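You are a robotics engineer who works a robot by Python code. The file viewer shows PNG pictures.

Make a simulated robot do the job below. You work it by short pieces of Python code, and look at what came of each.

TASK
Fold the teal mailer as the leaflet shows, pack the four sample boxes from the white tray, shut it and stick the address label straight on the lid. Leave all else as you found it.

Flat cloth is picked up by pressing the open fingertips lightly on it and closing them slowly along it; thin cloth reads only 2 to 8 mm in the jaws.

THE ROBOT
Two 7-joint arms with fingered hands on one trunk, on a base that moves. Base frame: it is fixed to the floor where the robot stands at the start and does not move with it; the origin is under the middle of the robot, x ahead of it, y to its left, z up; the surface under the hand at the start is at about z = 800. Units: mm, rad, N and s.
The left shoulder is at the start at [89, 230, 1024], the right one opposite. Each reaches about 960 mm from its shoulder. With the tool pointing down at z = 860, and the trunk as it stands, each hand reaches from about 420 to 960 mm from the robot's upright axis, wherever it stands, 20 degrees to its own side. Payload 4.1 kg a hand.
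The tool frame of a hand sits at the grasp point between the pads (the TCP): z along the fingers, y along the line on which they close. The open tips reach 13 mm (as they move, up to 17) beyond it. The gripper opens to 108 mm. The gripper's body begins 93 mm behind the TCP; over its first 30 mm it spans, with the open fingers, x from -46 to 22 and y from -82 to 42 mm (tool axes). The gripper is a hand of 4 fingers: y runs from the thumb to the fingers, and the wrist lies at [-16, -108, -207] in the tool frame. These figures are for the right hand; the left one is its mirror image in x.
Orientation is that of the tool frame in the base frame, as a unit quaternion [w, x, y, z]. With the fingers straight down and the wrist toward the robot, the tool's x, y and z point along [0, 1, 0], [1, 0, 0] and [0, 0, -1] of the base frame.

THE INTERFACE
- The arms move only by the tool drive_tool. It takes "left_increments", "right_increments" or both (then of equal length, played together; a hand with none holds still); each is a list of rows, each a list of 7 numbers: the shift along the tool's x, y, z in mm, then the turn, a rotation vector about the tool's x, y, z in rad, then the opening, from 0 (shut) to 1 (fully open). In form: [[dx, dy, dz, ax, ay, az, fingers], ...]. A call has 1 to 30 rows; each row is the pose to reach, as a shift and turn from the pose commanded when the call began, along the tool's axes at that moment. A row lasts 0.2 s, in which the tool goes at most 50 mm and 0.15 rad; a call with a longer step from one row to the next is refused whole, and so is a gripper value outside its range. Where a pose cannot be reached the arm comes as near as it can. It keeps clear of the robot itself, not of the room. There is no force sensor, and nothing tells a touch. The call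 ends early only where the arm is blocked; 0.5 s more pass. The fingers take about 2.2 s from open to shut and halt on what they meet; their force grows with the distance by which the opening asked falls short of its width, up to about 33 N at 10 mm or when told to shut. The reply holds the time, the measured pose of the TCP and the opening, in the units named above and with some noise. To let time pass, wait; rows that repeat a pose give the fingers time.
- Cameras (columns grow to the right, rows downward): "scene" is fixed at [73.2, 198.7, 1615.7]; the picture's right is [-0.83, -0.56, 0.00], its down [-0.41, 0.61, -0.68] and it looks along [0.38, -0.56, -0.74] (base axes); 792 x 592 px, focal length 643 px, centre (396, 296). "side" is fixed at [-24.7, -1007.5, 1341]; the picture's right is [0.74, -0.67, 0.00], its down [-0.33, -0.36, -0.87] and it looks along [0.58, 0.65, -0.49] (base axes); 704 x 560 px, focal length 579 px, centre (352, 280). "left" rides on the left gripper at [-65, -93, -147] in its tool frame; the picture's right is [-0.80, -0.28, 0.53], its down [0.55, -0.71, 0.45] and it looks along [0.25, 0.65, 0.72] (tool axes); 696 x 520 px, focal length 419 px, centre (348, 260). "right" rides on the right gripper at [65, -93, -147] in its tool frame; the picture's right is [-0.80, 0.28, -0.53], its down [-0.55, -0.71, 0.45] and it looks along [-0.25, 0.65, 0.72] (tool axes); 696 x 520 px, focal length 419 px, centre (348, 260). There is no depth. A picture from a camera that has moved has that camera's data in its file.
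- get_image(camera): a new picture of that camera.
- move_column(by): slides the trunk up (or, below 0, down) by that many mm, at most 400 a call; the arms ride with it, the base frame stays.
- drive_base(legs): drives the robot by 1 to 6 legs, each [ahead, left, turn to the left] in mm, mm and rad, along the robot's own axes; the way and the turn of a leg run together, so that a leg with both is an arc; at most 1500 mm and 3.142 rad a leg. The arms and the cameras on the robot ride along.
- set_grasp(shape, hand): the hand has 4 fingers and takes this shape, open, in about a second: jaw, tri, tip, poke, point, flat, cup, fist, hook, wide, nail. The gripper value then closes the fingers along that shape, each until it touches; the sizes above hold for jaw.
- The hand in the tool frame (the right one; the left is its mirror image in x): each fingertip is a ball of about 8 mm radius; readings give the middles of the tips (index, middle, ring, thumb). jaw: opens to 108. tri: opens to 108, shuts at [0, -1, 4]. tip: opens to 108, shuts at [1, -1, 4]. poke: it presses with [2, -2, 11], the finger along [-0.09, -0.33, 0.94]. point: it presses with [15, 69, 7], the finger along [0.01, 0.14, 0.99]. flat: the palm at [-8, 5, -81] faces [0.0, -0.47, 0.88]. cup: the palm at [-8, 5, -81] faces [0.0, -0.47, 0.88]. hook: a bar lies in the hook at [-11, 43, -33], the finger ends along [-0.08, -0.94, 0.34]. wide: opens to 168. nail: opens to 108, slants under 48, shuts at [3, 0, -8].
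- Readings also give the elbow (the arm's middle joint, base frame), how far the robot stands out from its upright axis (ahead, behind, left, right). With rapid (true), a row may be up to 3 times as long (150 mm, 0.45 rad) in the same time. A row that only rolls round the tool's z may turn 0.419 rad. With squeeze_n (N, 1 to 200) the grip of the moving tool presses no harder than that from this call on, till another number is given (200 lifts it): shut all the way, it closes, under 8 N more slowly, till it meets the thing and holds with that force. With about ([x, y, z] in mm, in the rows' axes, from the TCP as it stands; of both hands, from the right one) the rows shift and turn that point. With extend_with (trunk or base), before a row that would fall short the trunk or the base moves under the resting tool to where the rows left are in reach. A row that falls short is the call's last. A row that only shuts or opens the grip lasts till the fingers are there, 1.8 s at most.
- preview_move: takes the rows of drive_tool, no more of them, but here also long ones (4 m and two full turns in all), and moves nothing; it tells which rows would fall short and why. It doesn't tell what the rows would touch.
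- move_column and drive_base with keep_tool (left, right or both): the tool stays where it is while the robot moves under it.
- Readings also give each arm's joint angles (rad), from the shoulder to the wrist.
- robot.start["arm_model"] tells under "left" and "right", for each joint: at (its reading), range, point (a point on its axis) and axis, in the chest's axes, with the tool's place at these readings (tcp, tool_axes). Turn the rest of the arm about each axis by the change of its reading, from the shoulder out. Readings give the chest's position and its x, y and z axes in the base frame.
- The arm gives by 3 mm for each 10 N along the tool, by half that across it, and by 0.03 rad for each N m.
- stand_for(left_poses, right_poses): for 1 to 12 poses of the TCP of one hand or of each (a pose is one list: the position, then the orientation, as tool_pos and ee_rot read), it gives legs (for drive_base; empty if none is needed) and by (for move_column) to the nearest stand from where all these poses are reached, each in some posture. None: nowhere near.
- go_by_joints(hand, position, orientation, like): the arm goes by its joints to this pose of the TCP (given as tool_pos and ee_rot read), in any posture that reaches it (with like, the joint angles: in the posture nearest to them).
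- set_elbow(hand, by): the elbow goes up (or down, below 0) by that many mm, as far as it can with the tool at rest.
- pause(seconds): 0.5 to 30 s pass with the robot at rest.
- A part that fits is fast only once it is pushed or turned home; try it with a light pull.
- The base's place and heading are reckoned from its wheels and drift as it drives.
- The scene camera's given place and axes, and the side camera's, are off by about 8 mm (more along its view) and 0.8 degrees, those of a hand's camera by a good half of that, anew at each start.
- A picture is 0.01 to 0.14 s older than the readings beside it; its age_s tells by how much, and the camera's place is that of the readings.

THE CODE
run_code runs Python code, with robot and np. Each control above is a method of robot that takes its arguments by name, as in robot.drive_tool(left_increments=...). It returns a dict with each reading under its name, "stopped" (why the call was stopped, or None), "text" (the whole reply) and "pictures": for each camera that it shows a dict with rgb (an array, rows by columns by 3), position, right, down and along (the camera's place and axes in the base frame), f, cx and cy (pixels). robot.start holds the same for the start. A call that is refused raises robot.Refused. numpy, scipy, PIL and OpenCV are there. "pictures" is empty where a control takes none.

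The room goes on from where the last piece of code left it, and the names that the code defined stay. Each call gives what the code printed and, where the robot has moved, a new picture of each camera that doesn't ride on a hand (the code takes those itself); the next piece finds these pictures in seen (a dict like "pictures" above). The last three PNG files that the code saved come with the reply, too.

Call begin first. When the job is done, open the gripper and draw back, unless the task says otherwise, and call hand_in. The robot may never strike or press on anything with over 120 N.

Request:
begin()

```text
The code runs in /workdir/runs/start0.
clock: 0.0
left_tool_pos: [667.3, -101.7, 1094.3]
left_ee_rot: [-0.001, 0.707, 0.708, 0.0]
left_finger_gap: 107.5
left_shape: jaw
left_fingertips: [[-8.2, 60.8, 3.6], [10.1, 61.7, 4.1], [28.1, 62.2, 0.4], [7.2, -61.8, 2.0]]
left_joint angles: [2.068, 0.475, -1.255, 0.998, -1.702, 1.545, -2.171]
left_elbow: [420.0, 211.0, 1217.4]
right_tool_pos: [378.5, -514.1, 1069.7]
right_ee_rot: [-0.001, 0.707, 0.707, 0.0]
right_finger_gap: 107.4
right_shape: jaw
right_fingertips: [[9.5, 60.8, 3.9], [-9.9, 61.7, 4.8], [-28.2, 62.4, 0.1], [-7.0, -60.5, 1.5]]
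right_joint angles: [-0.239, 1.574, 1.175, 2.166, 1.784, -1.789, 0.576]
right_elbow: [57.9, -621.7, 1027.2]
trunk travel left (down, up): [-500.0, 440.0]
robot x, y, heading: [-3.1, -1.4, -0.002]
stands out: [749.0, 289.0, 302.0, 697.0]
chest position: [3.4, -2.8, 993.2]
chest axes: [[1.0, 0.0, -0.0032], [0.0, 1.0, 0.0024], [0.0032, -0.0024, 1.0]]
at 0 s; pictures: scene, side
```

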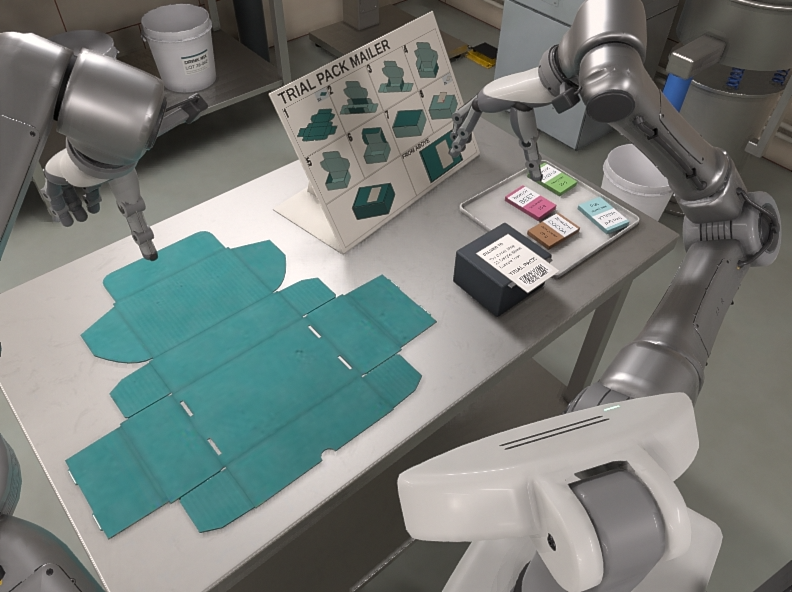

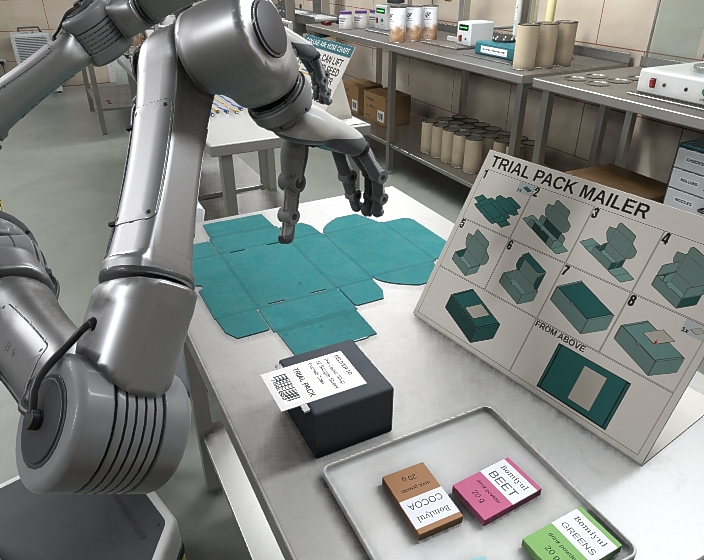

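```python
import json, time
from PIL import Image
print({k:(v if k!='pictures' else list(v.keys())) for k,v in robot.start.items() if k!='text'})
for c in ['left','right','scene','side']:
    r=robot.get_image(camera=c)
    p=r['pictures'][c]
    print(c,{k:v for k,v in p.items() if k!='rgb'})
    if c in('left','right'): Image.fromarray(p['rgb']).save(c+'.png')
    if c=='side': Image.fromarray(p['rgb']).crop((400,140,704,470)).resize((1216,1320),Image.LANCZOS).save('leaf.png')
```

```text
{'stopped': None, 'clock': 0.0, 'left_tool_pos': [667.3, -101.7, 1094.3], 'left_ee_rot': [-0.001, 0.707, 0.708, 0.0], 'left_finger_gap': 107.5, 'left_shape': 'jaw', 'left_fingertips': [[-8.2, 60.8, 3.6], [10.1, 61.7, 4.1], [28.1, 62.2, 0.4], [7.2, -61.8, 2.0]], 'left_joint angles': [2.068, 0.475, -1.255, 0.998, -1.702, 1.545, -2.171], 'left_elbow': [420.0, 211.0, 1217.4], 'right_tool_pos': [378.5, -514.1, 1069.7], 'right_ee_rot': [-0.001, 0.707, 0.707, 0.0], 'right_finger_gap': 107.4, 'right_shape': 'jaw', 'right_fingertips': [[9.5, 60.8, 3.9], [-9.9, 61.7, 4.8], [-28.2, 62.4, 0.1], [-7.0, -60.5, 1.5]], 'right_joint angles': [-0.239, 1.574, 1.175, 2.166, 1.784, -1.789, 0.576], 'right_elbow': [57.9, -621.7, 1027.2], 'trunk travel left (down, up)': [-500.0, 440.0], 'robot x, y, heading': [-3.1, -1.4, -0.002], 'stands out': [749.0, 289.0, 302.0, 697.0], 'chest position': [3.4, -2.8, 993.2], 'chest axes': [[1.0, 0.0, -0.0032], [0.0, 1.0, 0.0024], [0.0032, -0.0024, 1.0]], 'pictures': ['scene', 'right', 'left', 'side'], 'arm_model': {'left': {'at': [2.06804, 0.47473, -1.25472, 0.99798, -1.70117, 1.54444, -2.17189], 'range': [[-1.15192, 2.96706], [-0.40143, 2.56563], [-2.56563, 2.56563], [0.03491, 2.51327], [-2.86234, 2.86234], [-2.00713, 2.00713], [-3.00197, 3.00197]], 'point': [[66.9, 168.0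, 0.1], [85.9, 232.2, 30.7], [185.1, 235.5, 88.5], [416.6, 211.7, 225.2], [488.7, 142.5, 271.7], [550.5, -79.3, 312.2], [583.8, -79.4, 268.5]], 'axis': [[0.0009, -0.956, -0.2932], [-0.4797, -0.2577, 0.8388], [-0.8639, -0.0285, -0.5028], [0.5036, -0.0553, -0.8622], [-0.4656, 0.8233, -0.3247], [0.6561, 0.5674, 0.4977], [-0.606, 0.003, 0.7954]], 'slides': [False, False, False, False, False, False, False], 'tcp': [659.8, -96.3, 105.9], 'tool_axes': [[0.0, 1.0, -0.0037], [1.0, 0.0, 0.0053], [0.0053, -0.0037, -1.0]]}, 'right': {'at': [-0.23928, 1.57411, 1.17478, 2.16543, 1.78338, -1.78879, 0.57561], 'range': [[-1.15192, 2.96706], [-0.40143, 2.56563], [-2.56563, 2.56563], [0.03491, 2.51327], [-2.86234, 2.86234], [-2.00713, 2.00713], [-3.00197, 3.00197]], 'point': [[66.9, -163.3, 0.9], [61.7, -236.7, 1.7], [53.7, -351.2, 3.2], [53.5, -619.5, 32.4], [116.9, -589.7, 117.5], [262.0, -524.3, 288.8], [295.3, -524.5, 245.0]], 'axis': [[-0.0009, -0.9546, 0.2978], [-0.9722, 0.0706, 0.2232], [-0.0694, -0.9975, 0.0134], [-0.8107, 0.0642, 0.5819], [0.5204, 0.5344, 0.6661], [0.4333, -0.8374, 0.3333], [0.6059, -0.0032, -0.7955]], 'slides': [False, False, False, False, False, False, False], 'tcp': [371.2, -508.9, 82.3], 'tool_axes': [[-0.0003, 1.0, -0.0042], [1.0, 0.0003, 0.0051], [0.0051, -0.0042, -1.0]]}}}
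left {'position': array([ 573.4, -168.3, 1240.7]), 'right': array([-0.282 , -0.7979, -0.5327]), 'down': array([-0.7068,  0.5483, -0.447 ]), 'along': array([ 0.6488,  0.2504, -0.7185]), 'f': 419.2, 'cx': 348.0, 'cy': 260.0, 'age_s': 0.054}
right {'position': array([ 285.2, -449. , 1217.4]), 'right': array([ 0.2841, -0.7991,  0.53  ]), 'down': array([-0.7059, -0.5483, -0.4483]), 'along': array([ 0.6488, -0.2467, -0.7198]), 'f': 419.2, 'cx': 348.0, 'cy': 260.0, 'age_s': 0.049}
scene {'position': array([  73.2,  198.7, 1615.7]), 'right': array([-0.8271, -0.5621,  0.    ]), 'down': array([-0.4142,  0.6095, -0.676 ]), 'along': array([ 0.38  , -0.5591, -0.7369]), 'f': 643.1, 'cx': 396.0, 'cy': 296.0, 'age_s': 0.05}
side {'position': array([  -24.7, -1007.5,  1341. ]), 'right': array([ 0.7426, -0.6698,  0.    ]), 'down': array([-0.3277, -0.3633, -0.8721]), 'along': array([ 0.5841,  0.6476, -0.4893]), 'f': 578.8, 'cx': 352.0, 'cy': 280.0, 'age_s': 0.042}
at 0 s; pictures: left.png, right.png, leaf.png
```

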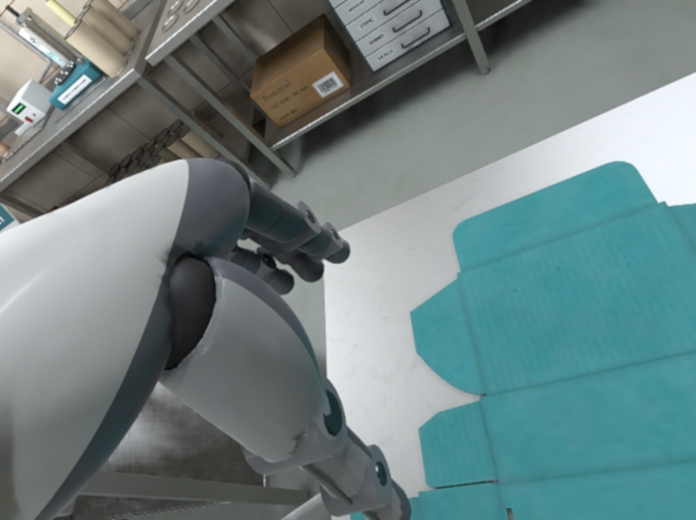

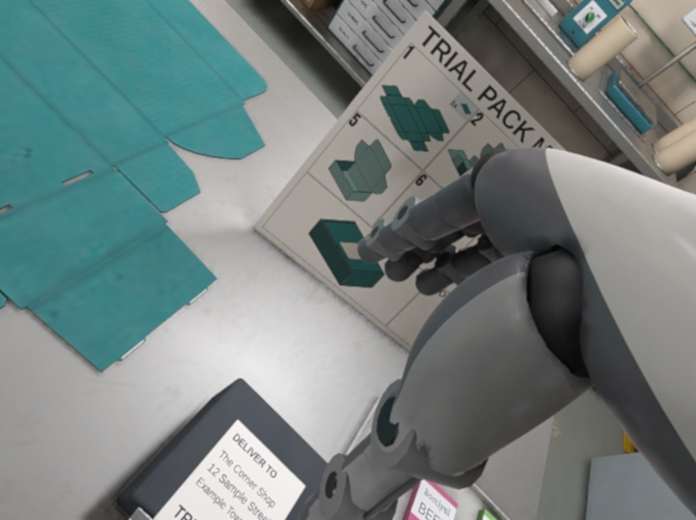

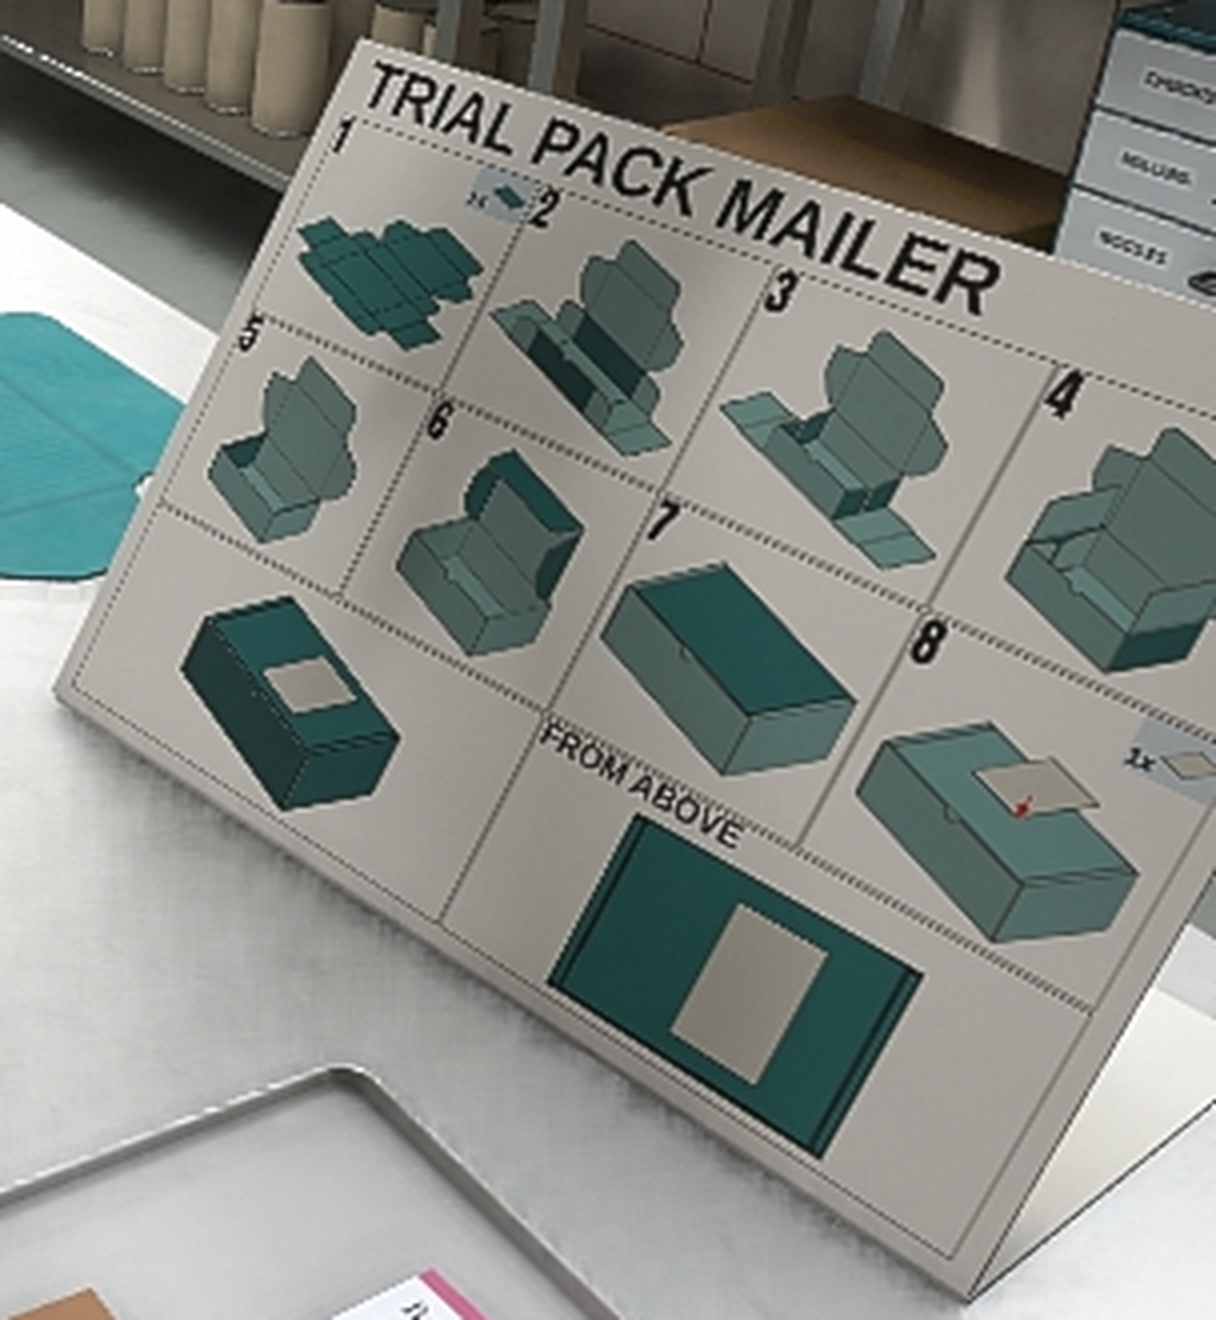

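```python
src = r'''
import numpy as np, cv2, time
from PIL import Image
from scipy.spatial.transform import Rotation as Rot, Slerp
np.set_printoptions(precision=1, suppress=True, linewidth=150)
A=lambda *a: np.array(a[0] if len(a)==1 else a,float)
def q2R(q): return Rot.from_quat([q[1],q[2],q[3],q[0]]).as_matrix()
def R2q(R):
    q=Rot.from_matrix(R).as_quat(); return [float(q[3]),float(q[0]),float(q[1]),float(q[2])]
def Rx(d): return Rot.from_euler('x',d,degrees=True).as_matrix()
def Ry(d): return Rot.from_euler('y',d,degrees=True).as_matrix()
def Rz(d): return Rot.from_euler('z',d,degrees=True).as_matrix()
RD=np.array([[0,1,0],[1,0,0],[0,0,-1.]]).T
def unit(v): v=A(v); return v/np.linalg.norm(v)
def proj(p,P):
    d=np.atleast_2d(A(P))-p['position']; z=d@p['along']
    o=np.stack([p['cx']+p['f']*(d@p['right'])/z,p['cy']+p['f']*(d@p['down'])/z],-1)
    return o[0] if np.ndim(P)==1 else o
def ray(p,u,v): return unit(p['along']+p['right']*(u-p['cx'])/p['f']+p['down']*(v-p['cy'])/p['f'])
def onz(p,u,v,z):
    d=ray(p,u,v); return p['position']+d*(z-p['position'][2])/d[2]
def onplane(p,u,v,P0,n):
    d=ray(p,u,v); n=A(n); return p['position']+d*((A(P0)-p['position'])@n)/(d@n)
def tri(*obs):
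    M=np.zeros((3,3));b=np.zeros(3)
    for p,u,v in obs:
        d=ray(p,u,v);Q=np.eye(3)-np.outer(d,d);M+=Q;b+=Q@p['position']
    X=np.linalg.solve(M,b)
    return X,[round(float(np.linalg.norm(proj(p,X)-[u,v])),1) for p,u,v in obs]
def ortho(p,z,x0,x1,y0,y1,s=1.5,grid=50):
    W=int((y1-y0)*s);H=int((x1-x0)*s)
    yy=y1-(np.arange(W)+.5)/s; xx=x1-(np.arange(H)+.5)/s
    Y,X=np.meshgrid(yy,xx);P=np.stack([X,Y,np.full_like(X,z)],-1).reshape(-1,3)
    uv=proj(p,P).reshape(H,W,2).astype(np.float32)-0.5
    im=cv2.remap(np.ascontiguousarray(p['rgb']),uv[...,0],uv[...,1],cv2.INTER_CUBIC)
    if grid:
        ov=im.copy()
        for x in range(int(np.ceil(x0/grid)*grid),int(x1)+1,grid):
            r=int((x1-x)*s);cv2.line(ov,(0,r),(W,r),(255,60,0),1)
        for y in range(int(np.ceil(y0/grid)*grid),int(y1)+1,grid):
            c=int((y1-y)*s);cv2.line(ov,(c,0),(c,H),(255,60,0),1)
        im=cv2.addWeighted(im,.7,ov,.3,0)
        for x in range(int(np.ceil(x0/grid)*grid),int(x1)+1,grid):
            cv2.putText(im,str(x),(2,int((x1-x)*s)-2),0,.4,(255,0,0),1)
        for y in range(int(np.ceil(y0/grid)*grid),int(y1)+1,grid):
            cv2.putText(im,str(y),(int((y1-y)*s)+2,12),0,.4,(255,0,0),1)
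    return im
def save(im,n): Image.fromarray(im).save(n+'.png')
def crop(p,u0,v0,u1,v1,s=3):
    im=p['rgb'] if isinstance(p,dict) else p
    return np.array(Image.fromarray(im).crop((u0,v0,u1,v1)).resize((int((u1-u0)*s),int((v1-v0)*s)),Image.LANCZOS))
'''
open('h1.py','w').write(src); exec(src)
P0=robot.start['pictures']
save(ortho(P0['scene'],800,200,950,-850,350,1.0),'o1')
save(ortho(P0['side'],800,200,950,-850,350,1.0),'o2')
print(robot.start['text'][:200])
import inspect
print([m for m in dir(robot) if not m.startswith('_')])
```

```text
clock: 0.0
left_tool_pos: [667.3, -101.7, 1094.3]
left_ee_rot: [-0.001, 0.707, 0.708, 0.0]
left_finger_gap: 107.5
left_shape: jaw
left_fingertips: [[-8.2, 60.8, 3.6], [10.1, 61.7, 4.1], [28.1, 62.2, 0
['Refused', 'start']
at 0 s; pictures: o1.png, o2.png
```

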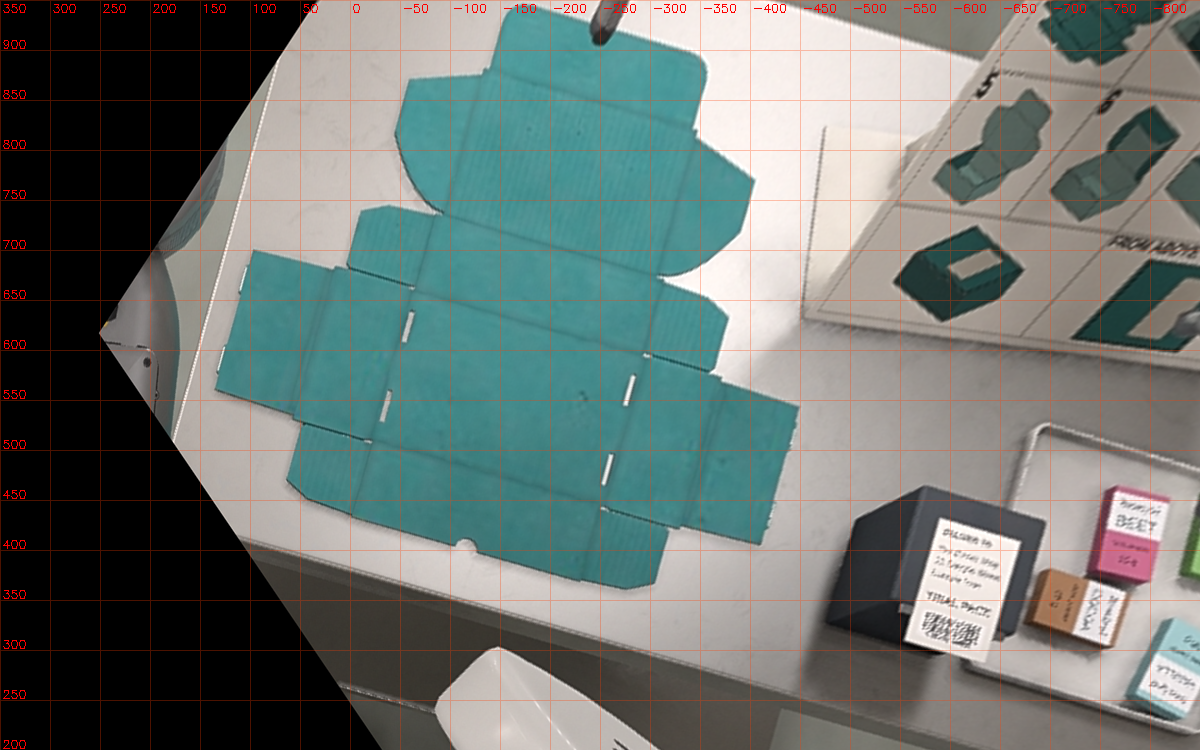

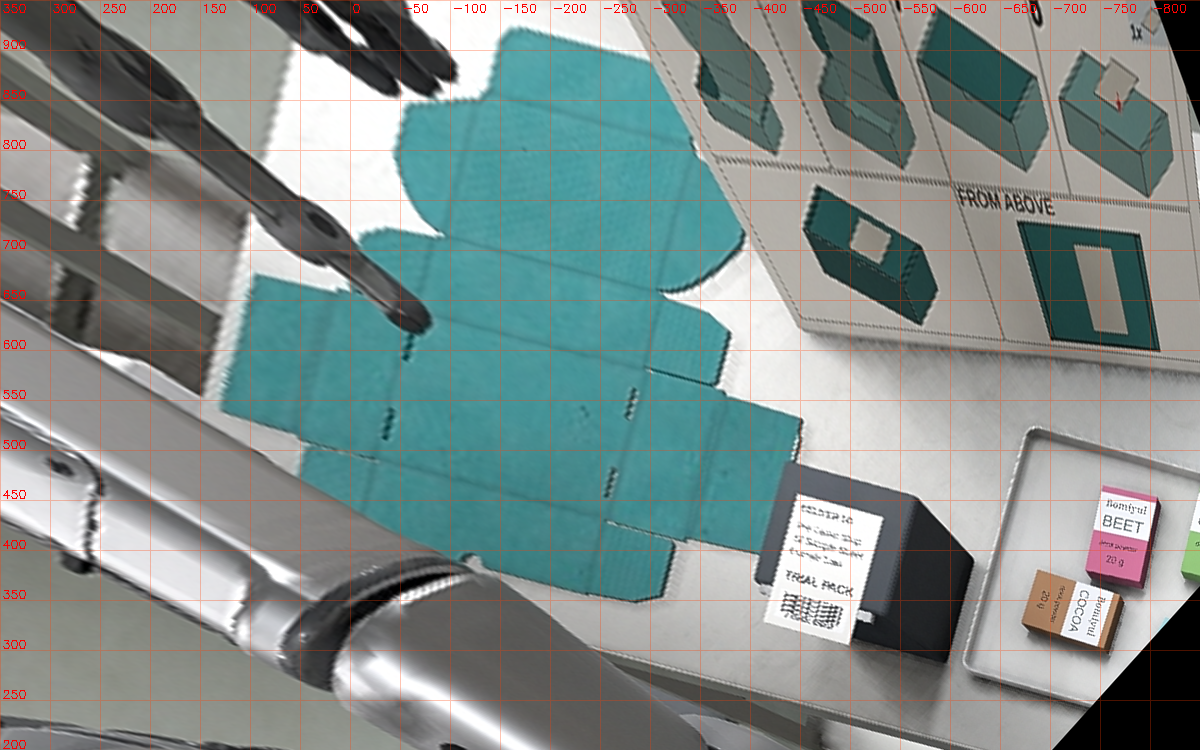

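```python
src = r'''
S={'r':None,'cmd':{},'g':{'left':1.0,'right':1.0}}
L,Rr='left','right'
def upd(r):
    if 'left_tool_pos' in r: S['r']=r
    return r
def meas(h): r=S['r']; return A(r[h+'_tool_pos']),q2R(r[h+'_ee_rot'])
def sync(h=None):
    for k in ([h] if h else [L,Rr]): S['cmd'][k]=meas(k)
def cmd(h): p,R=S['cmd'][h]; return p.copy(),R.copy()
def ang(Ra,Rb): return np.linalg.norm(Rot.from_matrix(Ra.T@Rb).as_rotvec())
def tips(h):
    p,R=meas(h); return p+A(S['r'][h+'_fingertips'])@R.T
def st(h=None):
    for k in ([h] if h else [L,Rr]):
        p,R=meas(k);pc,Rc=S['cmd'][k]
        print(k,'pos',p,'err',p-pc,'aerr %.3f'%ang(R,Rc),'gap',S['r'][k+'_finger_gap'],'q',np.round(S['r'][k+'_joint angles'],2).tolist(),'t',S['r']['clock'])
def densify(paths,v=30,w=0.11):
    # paths: {hand:[(p,R,g),...]} of equal length
    n=len(next(iter(paths.values())));out={h:[] for h in paths}
    cur={h:(*cmd(h),S['g'][h]) for h in paths}
    for i in range(n):
        nx={}
        for h in paths:
            wp=list(paths[h][i])+[None]*3
            nx[h]=(cur[h][0] if wp[0] is None else A(wp[0]),cur[h][1] if wp[1] is None else wp[1],cur[h][2] if wp[2] is None else wp[2])
        k=max(max(int(np.ceil(np.linalg.norm(nx[h][0]-cur[h][0])/v-1e-6)),int(np.ceil(ang(nx[h][1],cur[h][1])/w-1e-6)),1) for h in paths)
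        for h in paths:
            rv=Rot.from_matrix(cur[h][1].T@nx[h][1]).as_rotvec()
            for j in range(1,k+1):
                t=j/k
                out[h].append((cur[h][0]+(nx[h][0]-cur[h][0])*t,cur[h][1]@Rot.from_rotvec(rv*t).as_matrix(),cur[h][2]+(nx[h][2]-cur[h][2])*t))
        cur=nx
    return out
def rows_of(h,seq):
    p0,R0=cmd(h)
    return [[float(x) for x in (*(R0.T@(p-p0)),*Rot.from_matrix(R0.T@R).as_rotvec(),min(1,max(0,g)))] for p,R,g in seq]
class Stop(Exception): pass
def run(paths,v=30,w=0.11,tol=6,**kw):
    d=densify(paths,v,w);n=len(next(iter(d.values())))
    for i in range(0,n,30):
        r=upd(robot.drive_tool(**{h+'_increments':rows_of(h,d[h][i:i+30]) for h in d},**kw))
        for h in d:
            e=d[h][i:i+30][-1];S['cmd'][h]=(e[0],e[1]);S['g'][h]=e[2]
        extra=[l for l in r['text'].split('\n') if l.split(':')[0] not in r and l.strip()]
        bad=any(np.linalg.norm(meas(h)[0]-S['cmd'][h][0])>tol or ang(meas(h)[1],S['cmd'][h][1])>0.08 for h in d)
        if r['stopped'] or bad:
            print('STOP',r['stopped'],extra); st()
            if r['stopped']:
                for h in d: sync(h)
            raise Stop()
    return r
def mv(h,p=None,R=None,g=None,**kw): return run({h:[(p,R,g)]},**kw)
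def rel(h,d,**kw): return mv(h,cmd(h)[0]+A(d),**kw)
def shot(c): return robot.get_image(camera=c)['pictures'][c]
def shape(h,s):
    r=upd(robot.set_grasp(shape=s,hand=h));S['g'][h]=1.0;return r
def byj(h,p,R,like=None):
    kw={} if like is None else {'like':[float(x) for x in like]}
    r=upd(robot.go_by_joints(hand=h,position=[float(x) for x in p],orientation=R2q(R),**kw))
    if r['stopped']: print('STOP',r['stopped']); sync(h); raise Stop()
    S['cmd'][h]=(A(p),R.copy());return r
def prev(h,wps):
    seq=[(A(w[0]),w[1],S['g'][h]) for w in wps]
    return robot.preview_move(**{h+'_increments':rows_of(h,seq)})['text']
'''
open('h2.py','w').write(src); exec(src)
upd(robot.start); sync()
r=upd(robot.drive_base(legs=[[0,0,-0.268]])); print(r['text']); print(r.keys()); sync()
```

```text
clock: 1.4
left_tool_pos: [617.7, -273.0, 1093.3]
left_ee_rot: [-0.002, 0.795, 0.607, -0.001]
left_finger_gap: 107.5
left_shape: jaw
left_fingertips: [[-8.2, 60.8, 3.6], [10.1, 61.7, 4.1], [28.1, 62.2, 0.4], [7.2, -61.8, 2.0]]
left_joint angles: [2.068, 0.475, -1.255, 0.997, -1.7, 1.546, -2.173]
left_elbow: [460.8, 91.2, 1214.7]
right_tool_pos: [228.9, -595.3, 1070.5]
right_ee_rot: [-0.002, 0.795, 0.607, 0.0]
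right_finger_gap: 107.4
right_shape: jaw
right_fingertips: [[9.5, 60.8, 3.9], [-9.9, 61.7, 4.8], [-28.2, 62.4, 0.1], [-7.0, -60.5, 1.5]]
right_joint angles: [-0.239, 1.574, 1.175, 2.166, 1.785, -1.789, 0.578]
right_elbow: [-108.7, -615.6, 1025.3]
trunk travel left (down, up): [-500.0, 440.0]
robot x, y, heading: [-0.3, -1.5, -0.271]
stands out: [749.0, 289.0, 303.0, 696.0]
chest position: [3.1, -3.1, 993.2]
chest axes: [[0.9643, -0.2647, -0.0035], [0.2648, 0.9643, 0.0019], [0.0028, -0.0027, 1.0]]
dict_keys(['stopped', 'text', 'clock', 'left_tool_pos', 'left_ee_rot', 'left_finger_gap', 'left_shape', 'left_fingertips', 'left_joint angles', 'left_elbow', 'right_tool_pos', 'right_ee_rot', 'right_finger_gap', 'right_shape', 'right_fingertips', 'right_joint angles', 'right_elbow', 'trunk travel left (down, up)', 'robot x, y, heading', 'stands out', 'chest position', 'chest axes', 'pictures'])
at 1 s; pictures: scene, side
```

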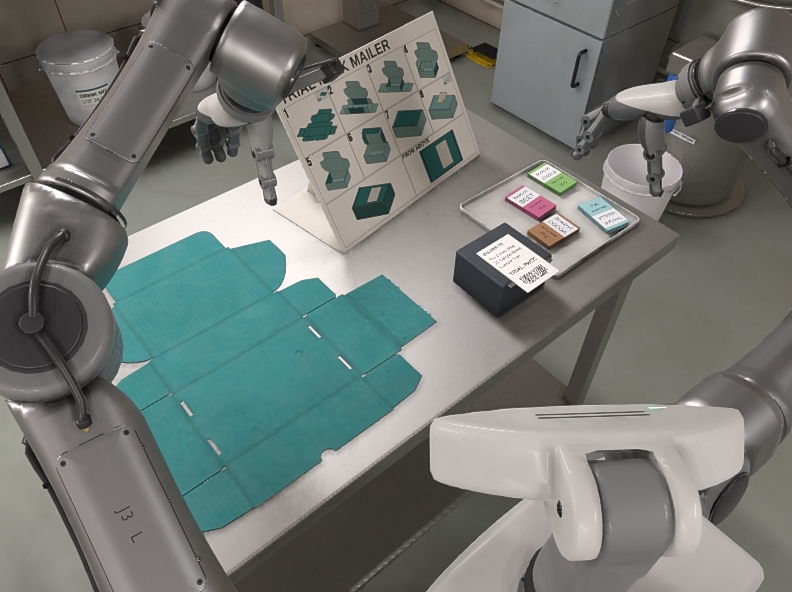

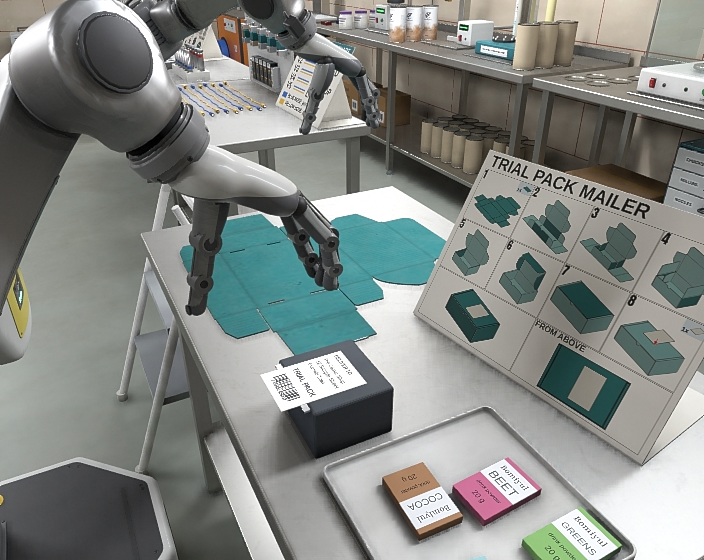

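```python
src = r'''
WR=Rz(np.degrees(-0.268))
def meas(h): r=S['r']; return WR.T@A(r[h+'_tool_pos']),WR.T@q2R(r[h+'_ee_rot'])
CORR={}
def cw(p,c=None):
    q=dict(p)
    for k in('position','right','down','along'): q[k]=WR.T@A(p[k])
    q['name']=c
    if c in CORR:
        dp,dr=CORR[c]
        M=np.stack([q['right'],q['down'],q['along']],1)
        q['position']=q['position']+M@dp
        M=M@Rot.from_rotvec(dr).as_matrix()
        q['right'],q['down'],q['along']=M.T
    return q
def shot(c):
    p=robot.get_image(camera=c)['pictures'][c]; q=cw(p,c); q['raw']=p; return q
def byj(h,p,R,like=None):
    kw={} if like is None else {'like':[float(x) for x in like]}
    r=upd(robot.go_by_joints(hand=h,position=[float(x) for x in WR@A(p)],orientation=R2q(WR@R),**kw))
    if r['stopped']: print('STOP',r['stopped']); sync(h); raise Stop()
    S['cmd'][h]=(A(p),R.copy());return r
AM=robot.start['arm_model']
def chest():
    r=S['r']; return WR.T@A(r['chest position']),WR.T@A(r['chest axes']).T
def fk(h,q,ch=None):
    m=AM[h];R=np.eye(3);t=np.zeros(3);pts=[];axs=[]
    for i in range(7):
        a=A(m['axis'][i]);c=A(m['point'][i])
        pts.append(R@c+t);axs.append(R@a)
        Ri=Rot.from_rotvec(unit(a)*(q[i]-m['at'][i])).as_matrix()
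        t=t+R@(c-Ri@c);R=R@Ri
    cp,cR=ch if ch is not None else chest()
    return cp+cR@(R@A(m['tcp'])+t),cR@R@A(m['tool_axes']).T,cp+A(pts)@cR.T,A(axs)@cR.T
def ik(h,p,Rt,q0,ch=None,it=80,mg=0.05):
    q=A(q0).copy();rg=A(AM[h]['range']);ch=ch or chest()
    for k in range(it):
        P,R,pts,axs=fk(h,q,ch)
        e=np.r_[A(p)-P,300*Rot.from_matrix(Rt@R.T).as_rotvec()]
        if np.linalg.norm(e)<0.3: break
        J=np.r_[np.cross(axs,P-pts).T,300*axs.T]
        fr=np.ones(7)
        for _ in range(3):
            Jf=J*fr;dq=Jf.T@np.linalg.solve(Jf@Jf.T+100*np.eye(6),e)
            hit=((q+dq<rg[:,0]+mg)&(q<=rg[:,0]+mg+1e-6))|((q+dq>rg[:,1]-mg)&(q>=rg[:,1]-mg-1e-6))
            if not hit.any(): break
            fr[hit]=0
        dq*=min(1,0.35/max(1e-9,np.abs(dq).max()))
        q=np.clip(q+dq,rg[:,0]+mg,rg[:,1]-mg)
    return q,float(np.linalg.norm(e))
def qn(h): return A(S['r'][h+'_joint angles'])
CAM={'left':(A(-65,-93,-147),A([[-0.80,-0.28,0.53],[0.55,-0.71,0.45],[0.25,0.65,0.72]])),'right':(A(65,-93,-147),A([[-0.80,0.28,-0.53],[-0.55,-0.71,0.45],[-0.25,0.65,0.72]]))}
def campose(h,R,target,dist,u,v):
    c,M=CAM[h];d=unit(M[2]+M[0]*(u-348)/419+M[1]*(v-260)/419)
    return A(target)-R@(c+d*dist)
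'''
open('h3.py','w').write(src); exec(src); sync()
for h in (L,Rr):
    P,R,pts,axs=fk(h,qn(h)); print(P,meas(h)[0],ang(R,meas(h)[1])); print(pts)
sc0=cw(P0['scene'],'scene'); sd0=cw(P0['side'],'side')
for a,b in [((345,252),(415,315)),((270,94),(491,151)),((482,157),(643,464))]:
    print(tri((sc0,*a),(sd0,*b)))
save(ortho(sc0,800,300,1000,-850,400,1.0),'o1')
```

```text
[ 663.9  -98.1 1096.6] [ 667.9  -99.7 1093.3] 0.004788054412410332
[[  70.7  165.8  993.4]
 [  89.8  230.  1024. ]
 [ 189.2  233.2 1081.5]
 [ 421.2  209.3 1217.3]
 [ 493.5  140.1 1263.5]
 [ 555.7  -81.7 1303.5]
 [ 588.7  -81.7 1259.6]]
[ 375.1 -510.7 1073.2] [ 378.4 -513.4 1070.5] 0.00537890163334439
[[  70.7 -165.5  993.6]
 [  65.5 -238.9  994.2]
 [  57.5 -353.4  995.5]
 [  57.4 -621.7 1024.2]
 [ 121.1 -592.  1109.1]
 [ 266.7 -526.8 1280. ]
 [ 299.9 -526.8 1236.1]]
(array([ 724.2, -271.9,  800.6]), [2.9, 3.0])
(array([ 868.8, -247.2, 1064.4]), [3.0, 3.0])
(array([ 785.1, -685.1,  796.2]), [2.0, 3.4])
at 1 s; pictures: o1.png
```

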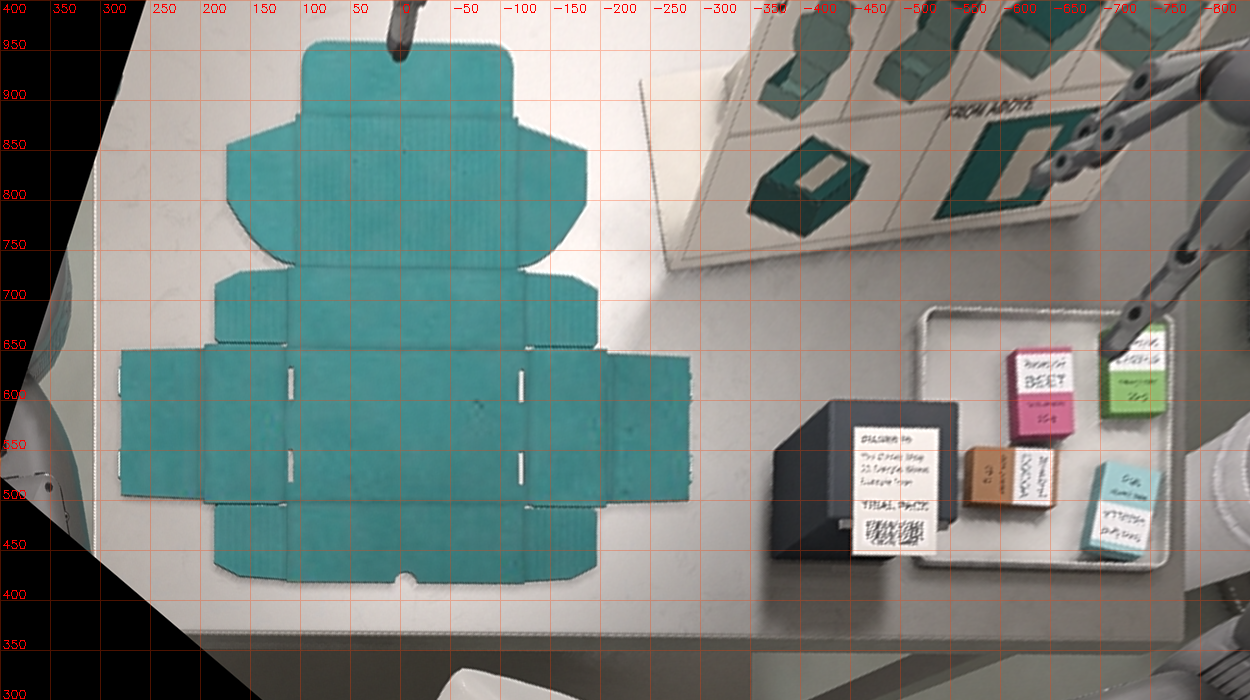

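```python
R1=Rz(-15)@Ry(-5)@RD
p=campose(Rr,R1,(825,-460,935),430,250,190);print(p)
print(prev(Rr,[(p,R1)]))
print(prev(L,[((600,200,1090),RD)]))
```

```text
[ 601.1 -479.7 1087.4]
every row is in reach
right fingertips at the last pose, as now bent (base frame): [[509.0, -644.0, 1090.0], [500.0, -661.0, 1090.0], [490.0, -676.0, 1094.0], [396.0, -596.0, 1081.0]]
every row is in reach
left fingertips at the last pose, as now bent (base frame): [[686.0, 10.0, 1088.0], [692.0, 28.0, 1088.0], [697.0, 45.0, 1092.0], [572.0, 57.0, 1089.0]]
at 1 s; pictures: scene, side
```

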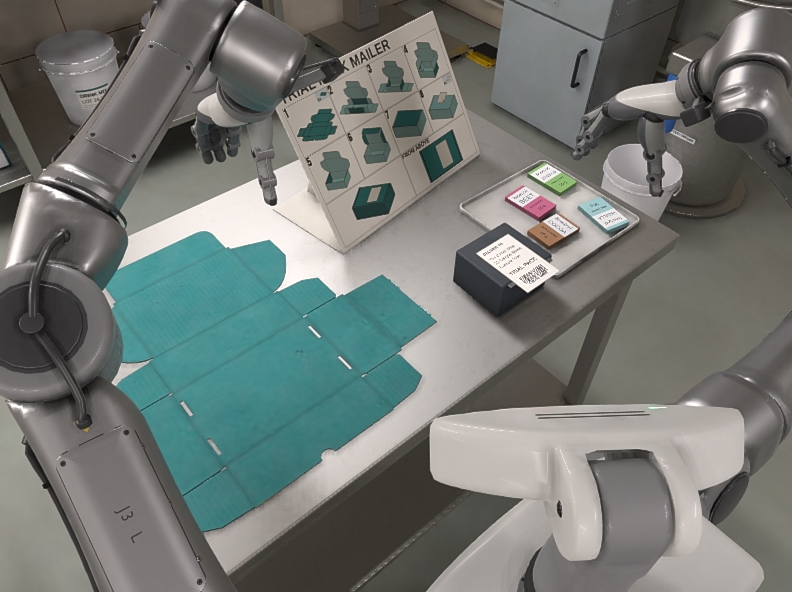

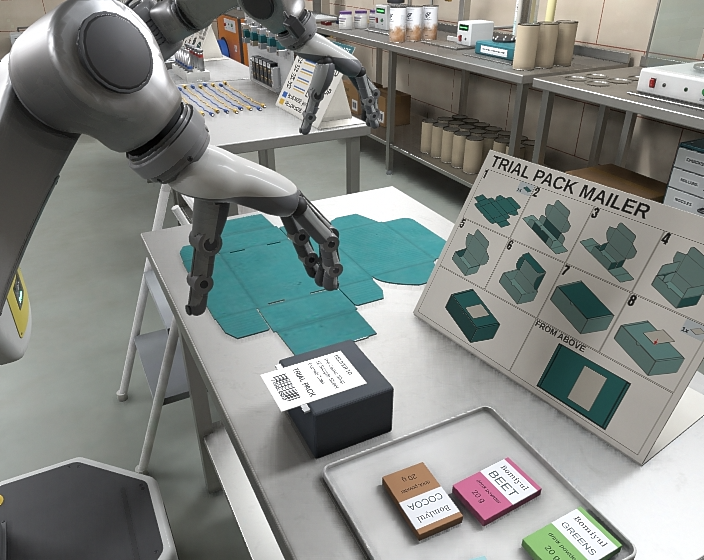

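```python
shape(Rr,'fist')
run({Rr:[(p,R1,1)],L:[((600,250,1090),RD,1)]})
st()
a=shot(Rr); save(crop(a,0,0,696,520,2),'a')
b=shot(L); save(b['rgb'],'b')
```

```text
left pos [ 597.   249.9 1092.9] err [-3.  -0.1  2.9] aerr 0.001 gap 107.5 q [1.83, 1.34, -1.14, 1.64, -1.57, 1.52, -2.41] t 6.7
right pos [ 599.5 -478.  1089.7] err [-1.6  1.7  2.3] aerr 0.005 gap 0.0 q [-0.48, 2.19, 0.8, 1.8, 1.65, -1.13, 0.87] t 6.7
at 7 s; pictures: scene, side, a.png, b.png
```

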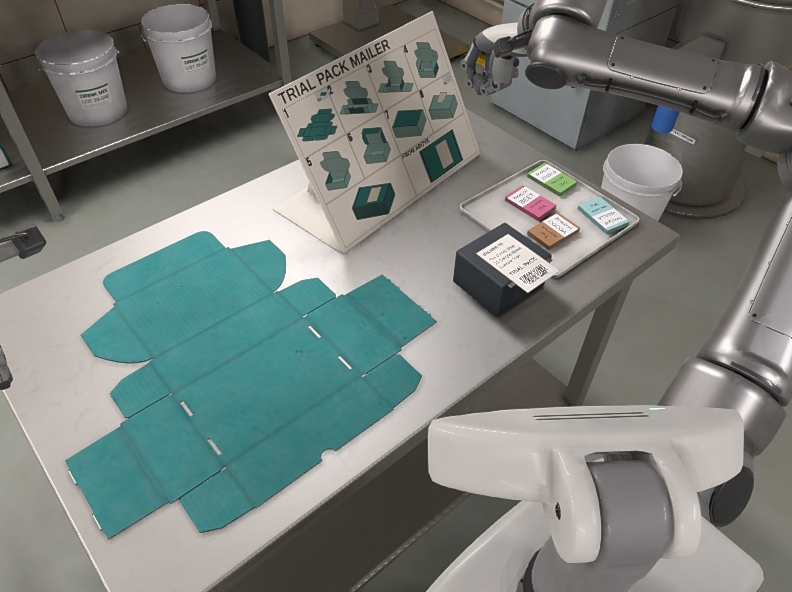

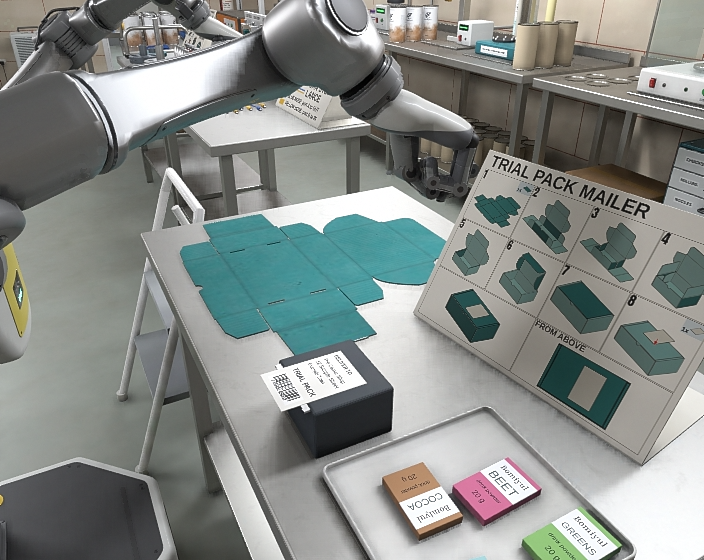

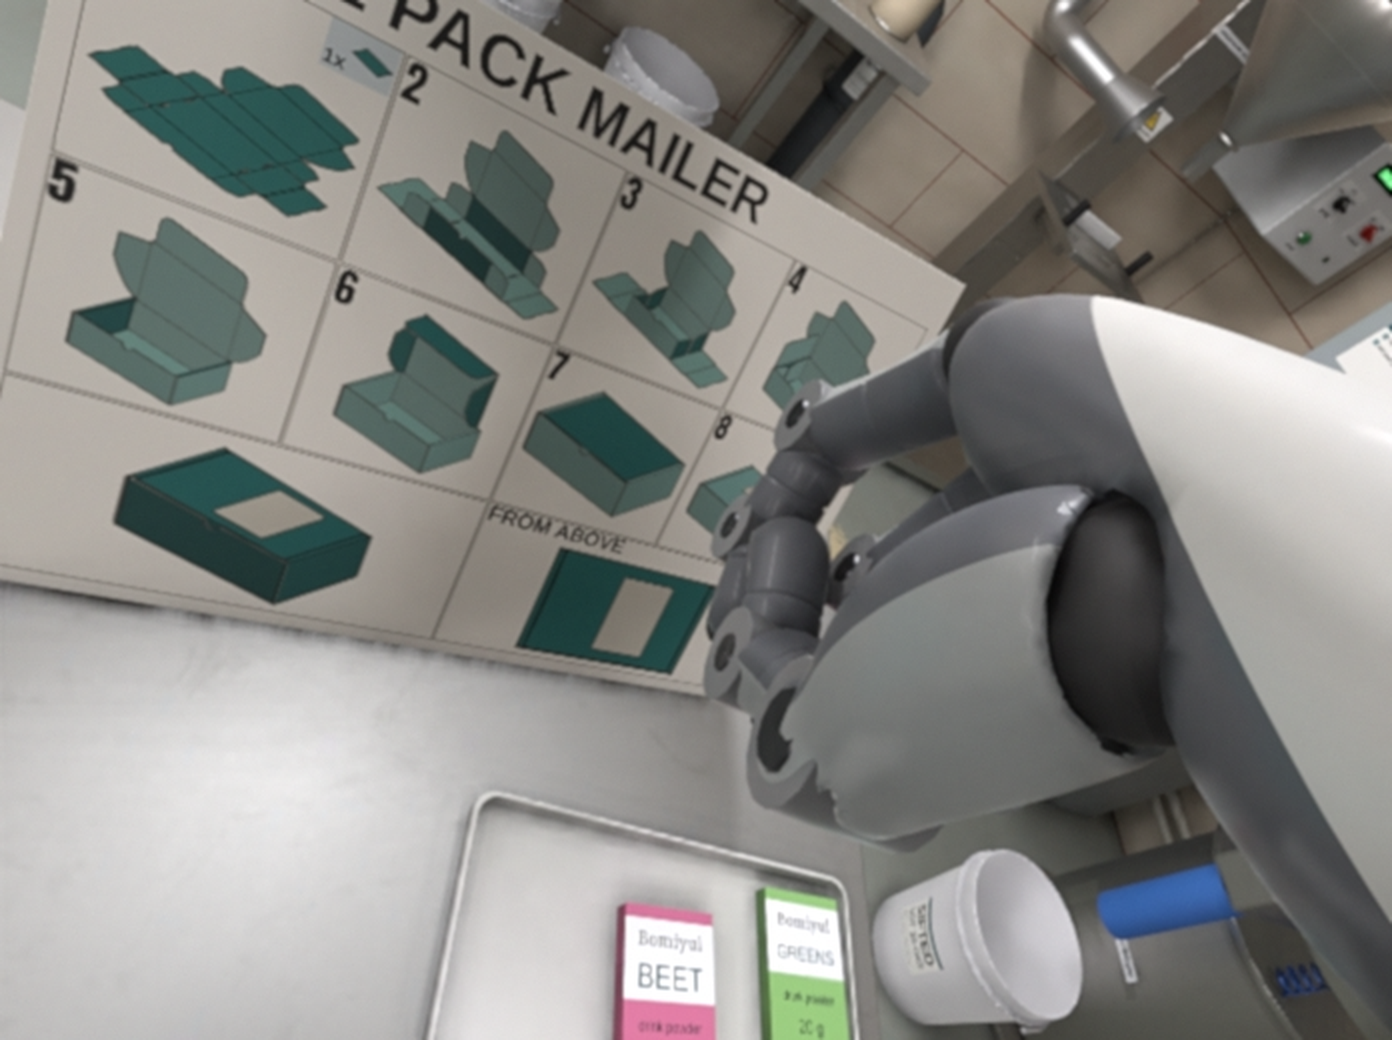

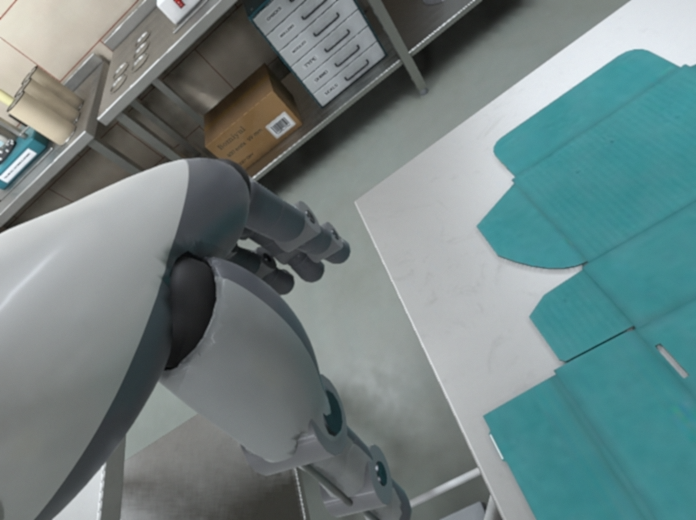

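```python
shape(L,'fist')
V={}
def avgmeas(h,n=3):
    ps=[];qs=[]
    for i in range(n):
        upd(robot.pause(seconds=0.5)); p,R=meas(h); ps.append(p); qs.append(R)
    return A(ps),Rot.from_matrix(A(qs)).mean().as_matrix()
R2=Ry(20)@RD
run({Rr:[((560,-330,1090),RD,1),((570,-170,1060),R2,1)],L:[((600,300,1090),RD,1),((600,380,1090),RD,1)]})
print(avgmeas(Rr,5)[0]); st()
V['r1']=shot(Rr); V['sc']=shot('scene'); V['sd']=shot('side')
mv(Rr,(760,-170,1030),R2); robot.pause(seconds=0.5); V['r2']=shot(Rr); st(Rr)
mv(Rr,(520,-280,950),R2); robot.pause(seconds=0.5); V['r3']=shot(Rr); st(Rr)
for k in ['r1','r2','r3']: save(V[k]['rgb'],k)
```

```text
STOP None []
left pos [ 597.3  367.1 1091.7] err [ -2.7 -12.9   1.7] aerr 0.002 gap 0.3 q [1.74, 1.53, -1.14, 1.55, -1.5, 1.46, -2.69] t 11.9
right pos [ 567.2 -206.6 1067.5] err [ -2.8 -36.6   7.5] aerr 0.077 gap 0.0 q [-0.98, 2.55, 1.58, 1.8, 1.89, -1.48, 1.03] t 11.9
Traceback (most recent call last):
  File "code7", line 9, in <module>
    run({Rr:[((560,-330,1090),RD,1),((570,-170,1060),R2,1)],L:[((600,300,1090),RD,1),((600,380,1090),RD,1)]})
    ~~~^^^^^^^^^^^^^^^^^^^^^^^^^^^^^^^^^^^^^^^^^^^^^^^^^^^^^^^^^^^^^^^^^^^^^^^^^^^^^^^^^^^^^^^^^^^^^^^^^^^^^^
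Stop
at 12 s; pictures: scene, side
```

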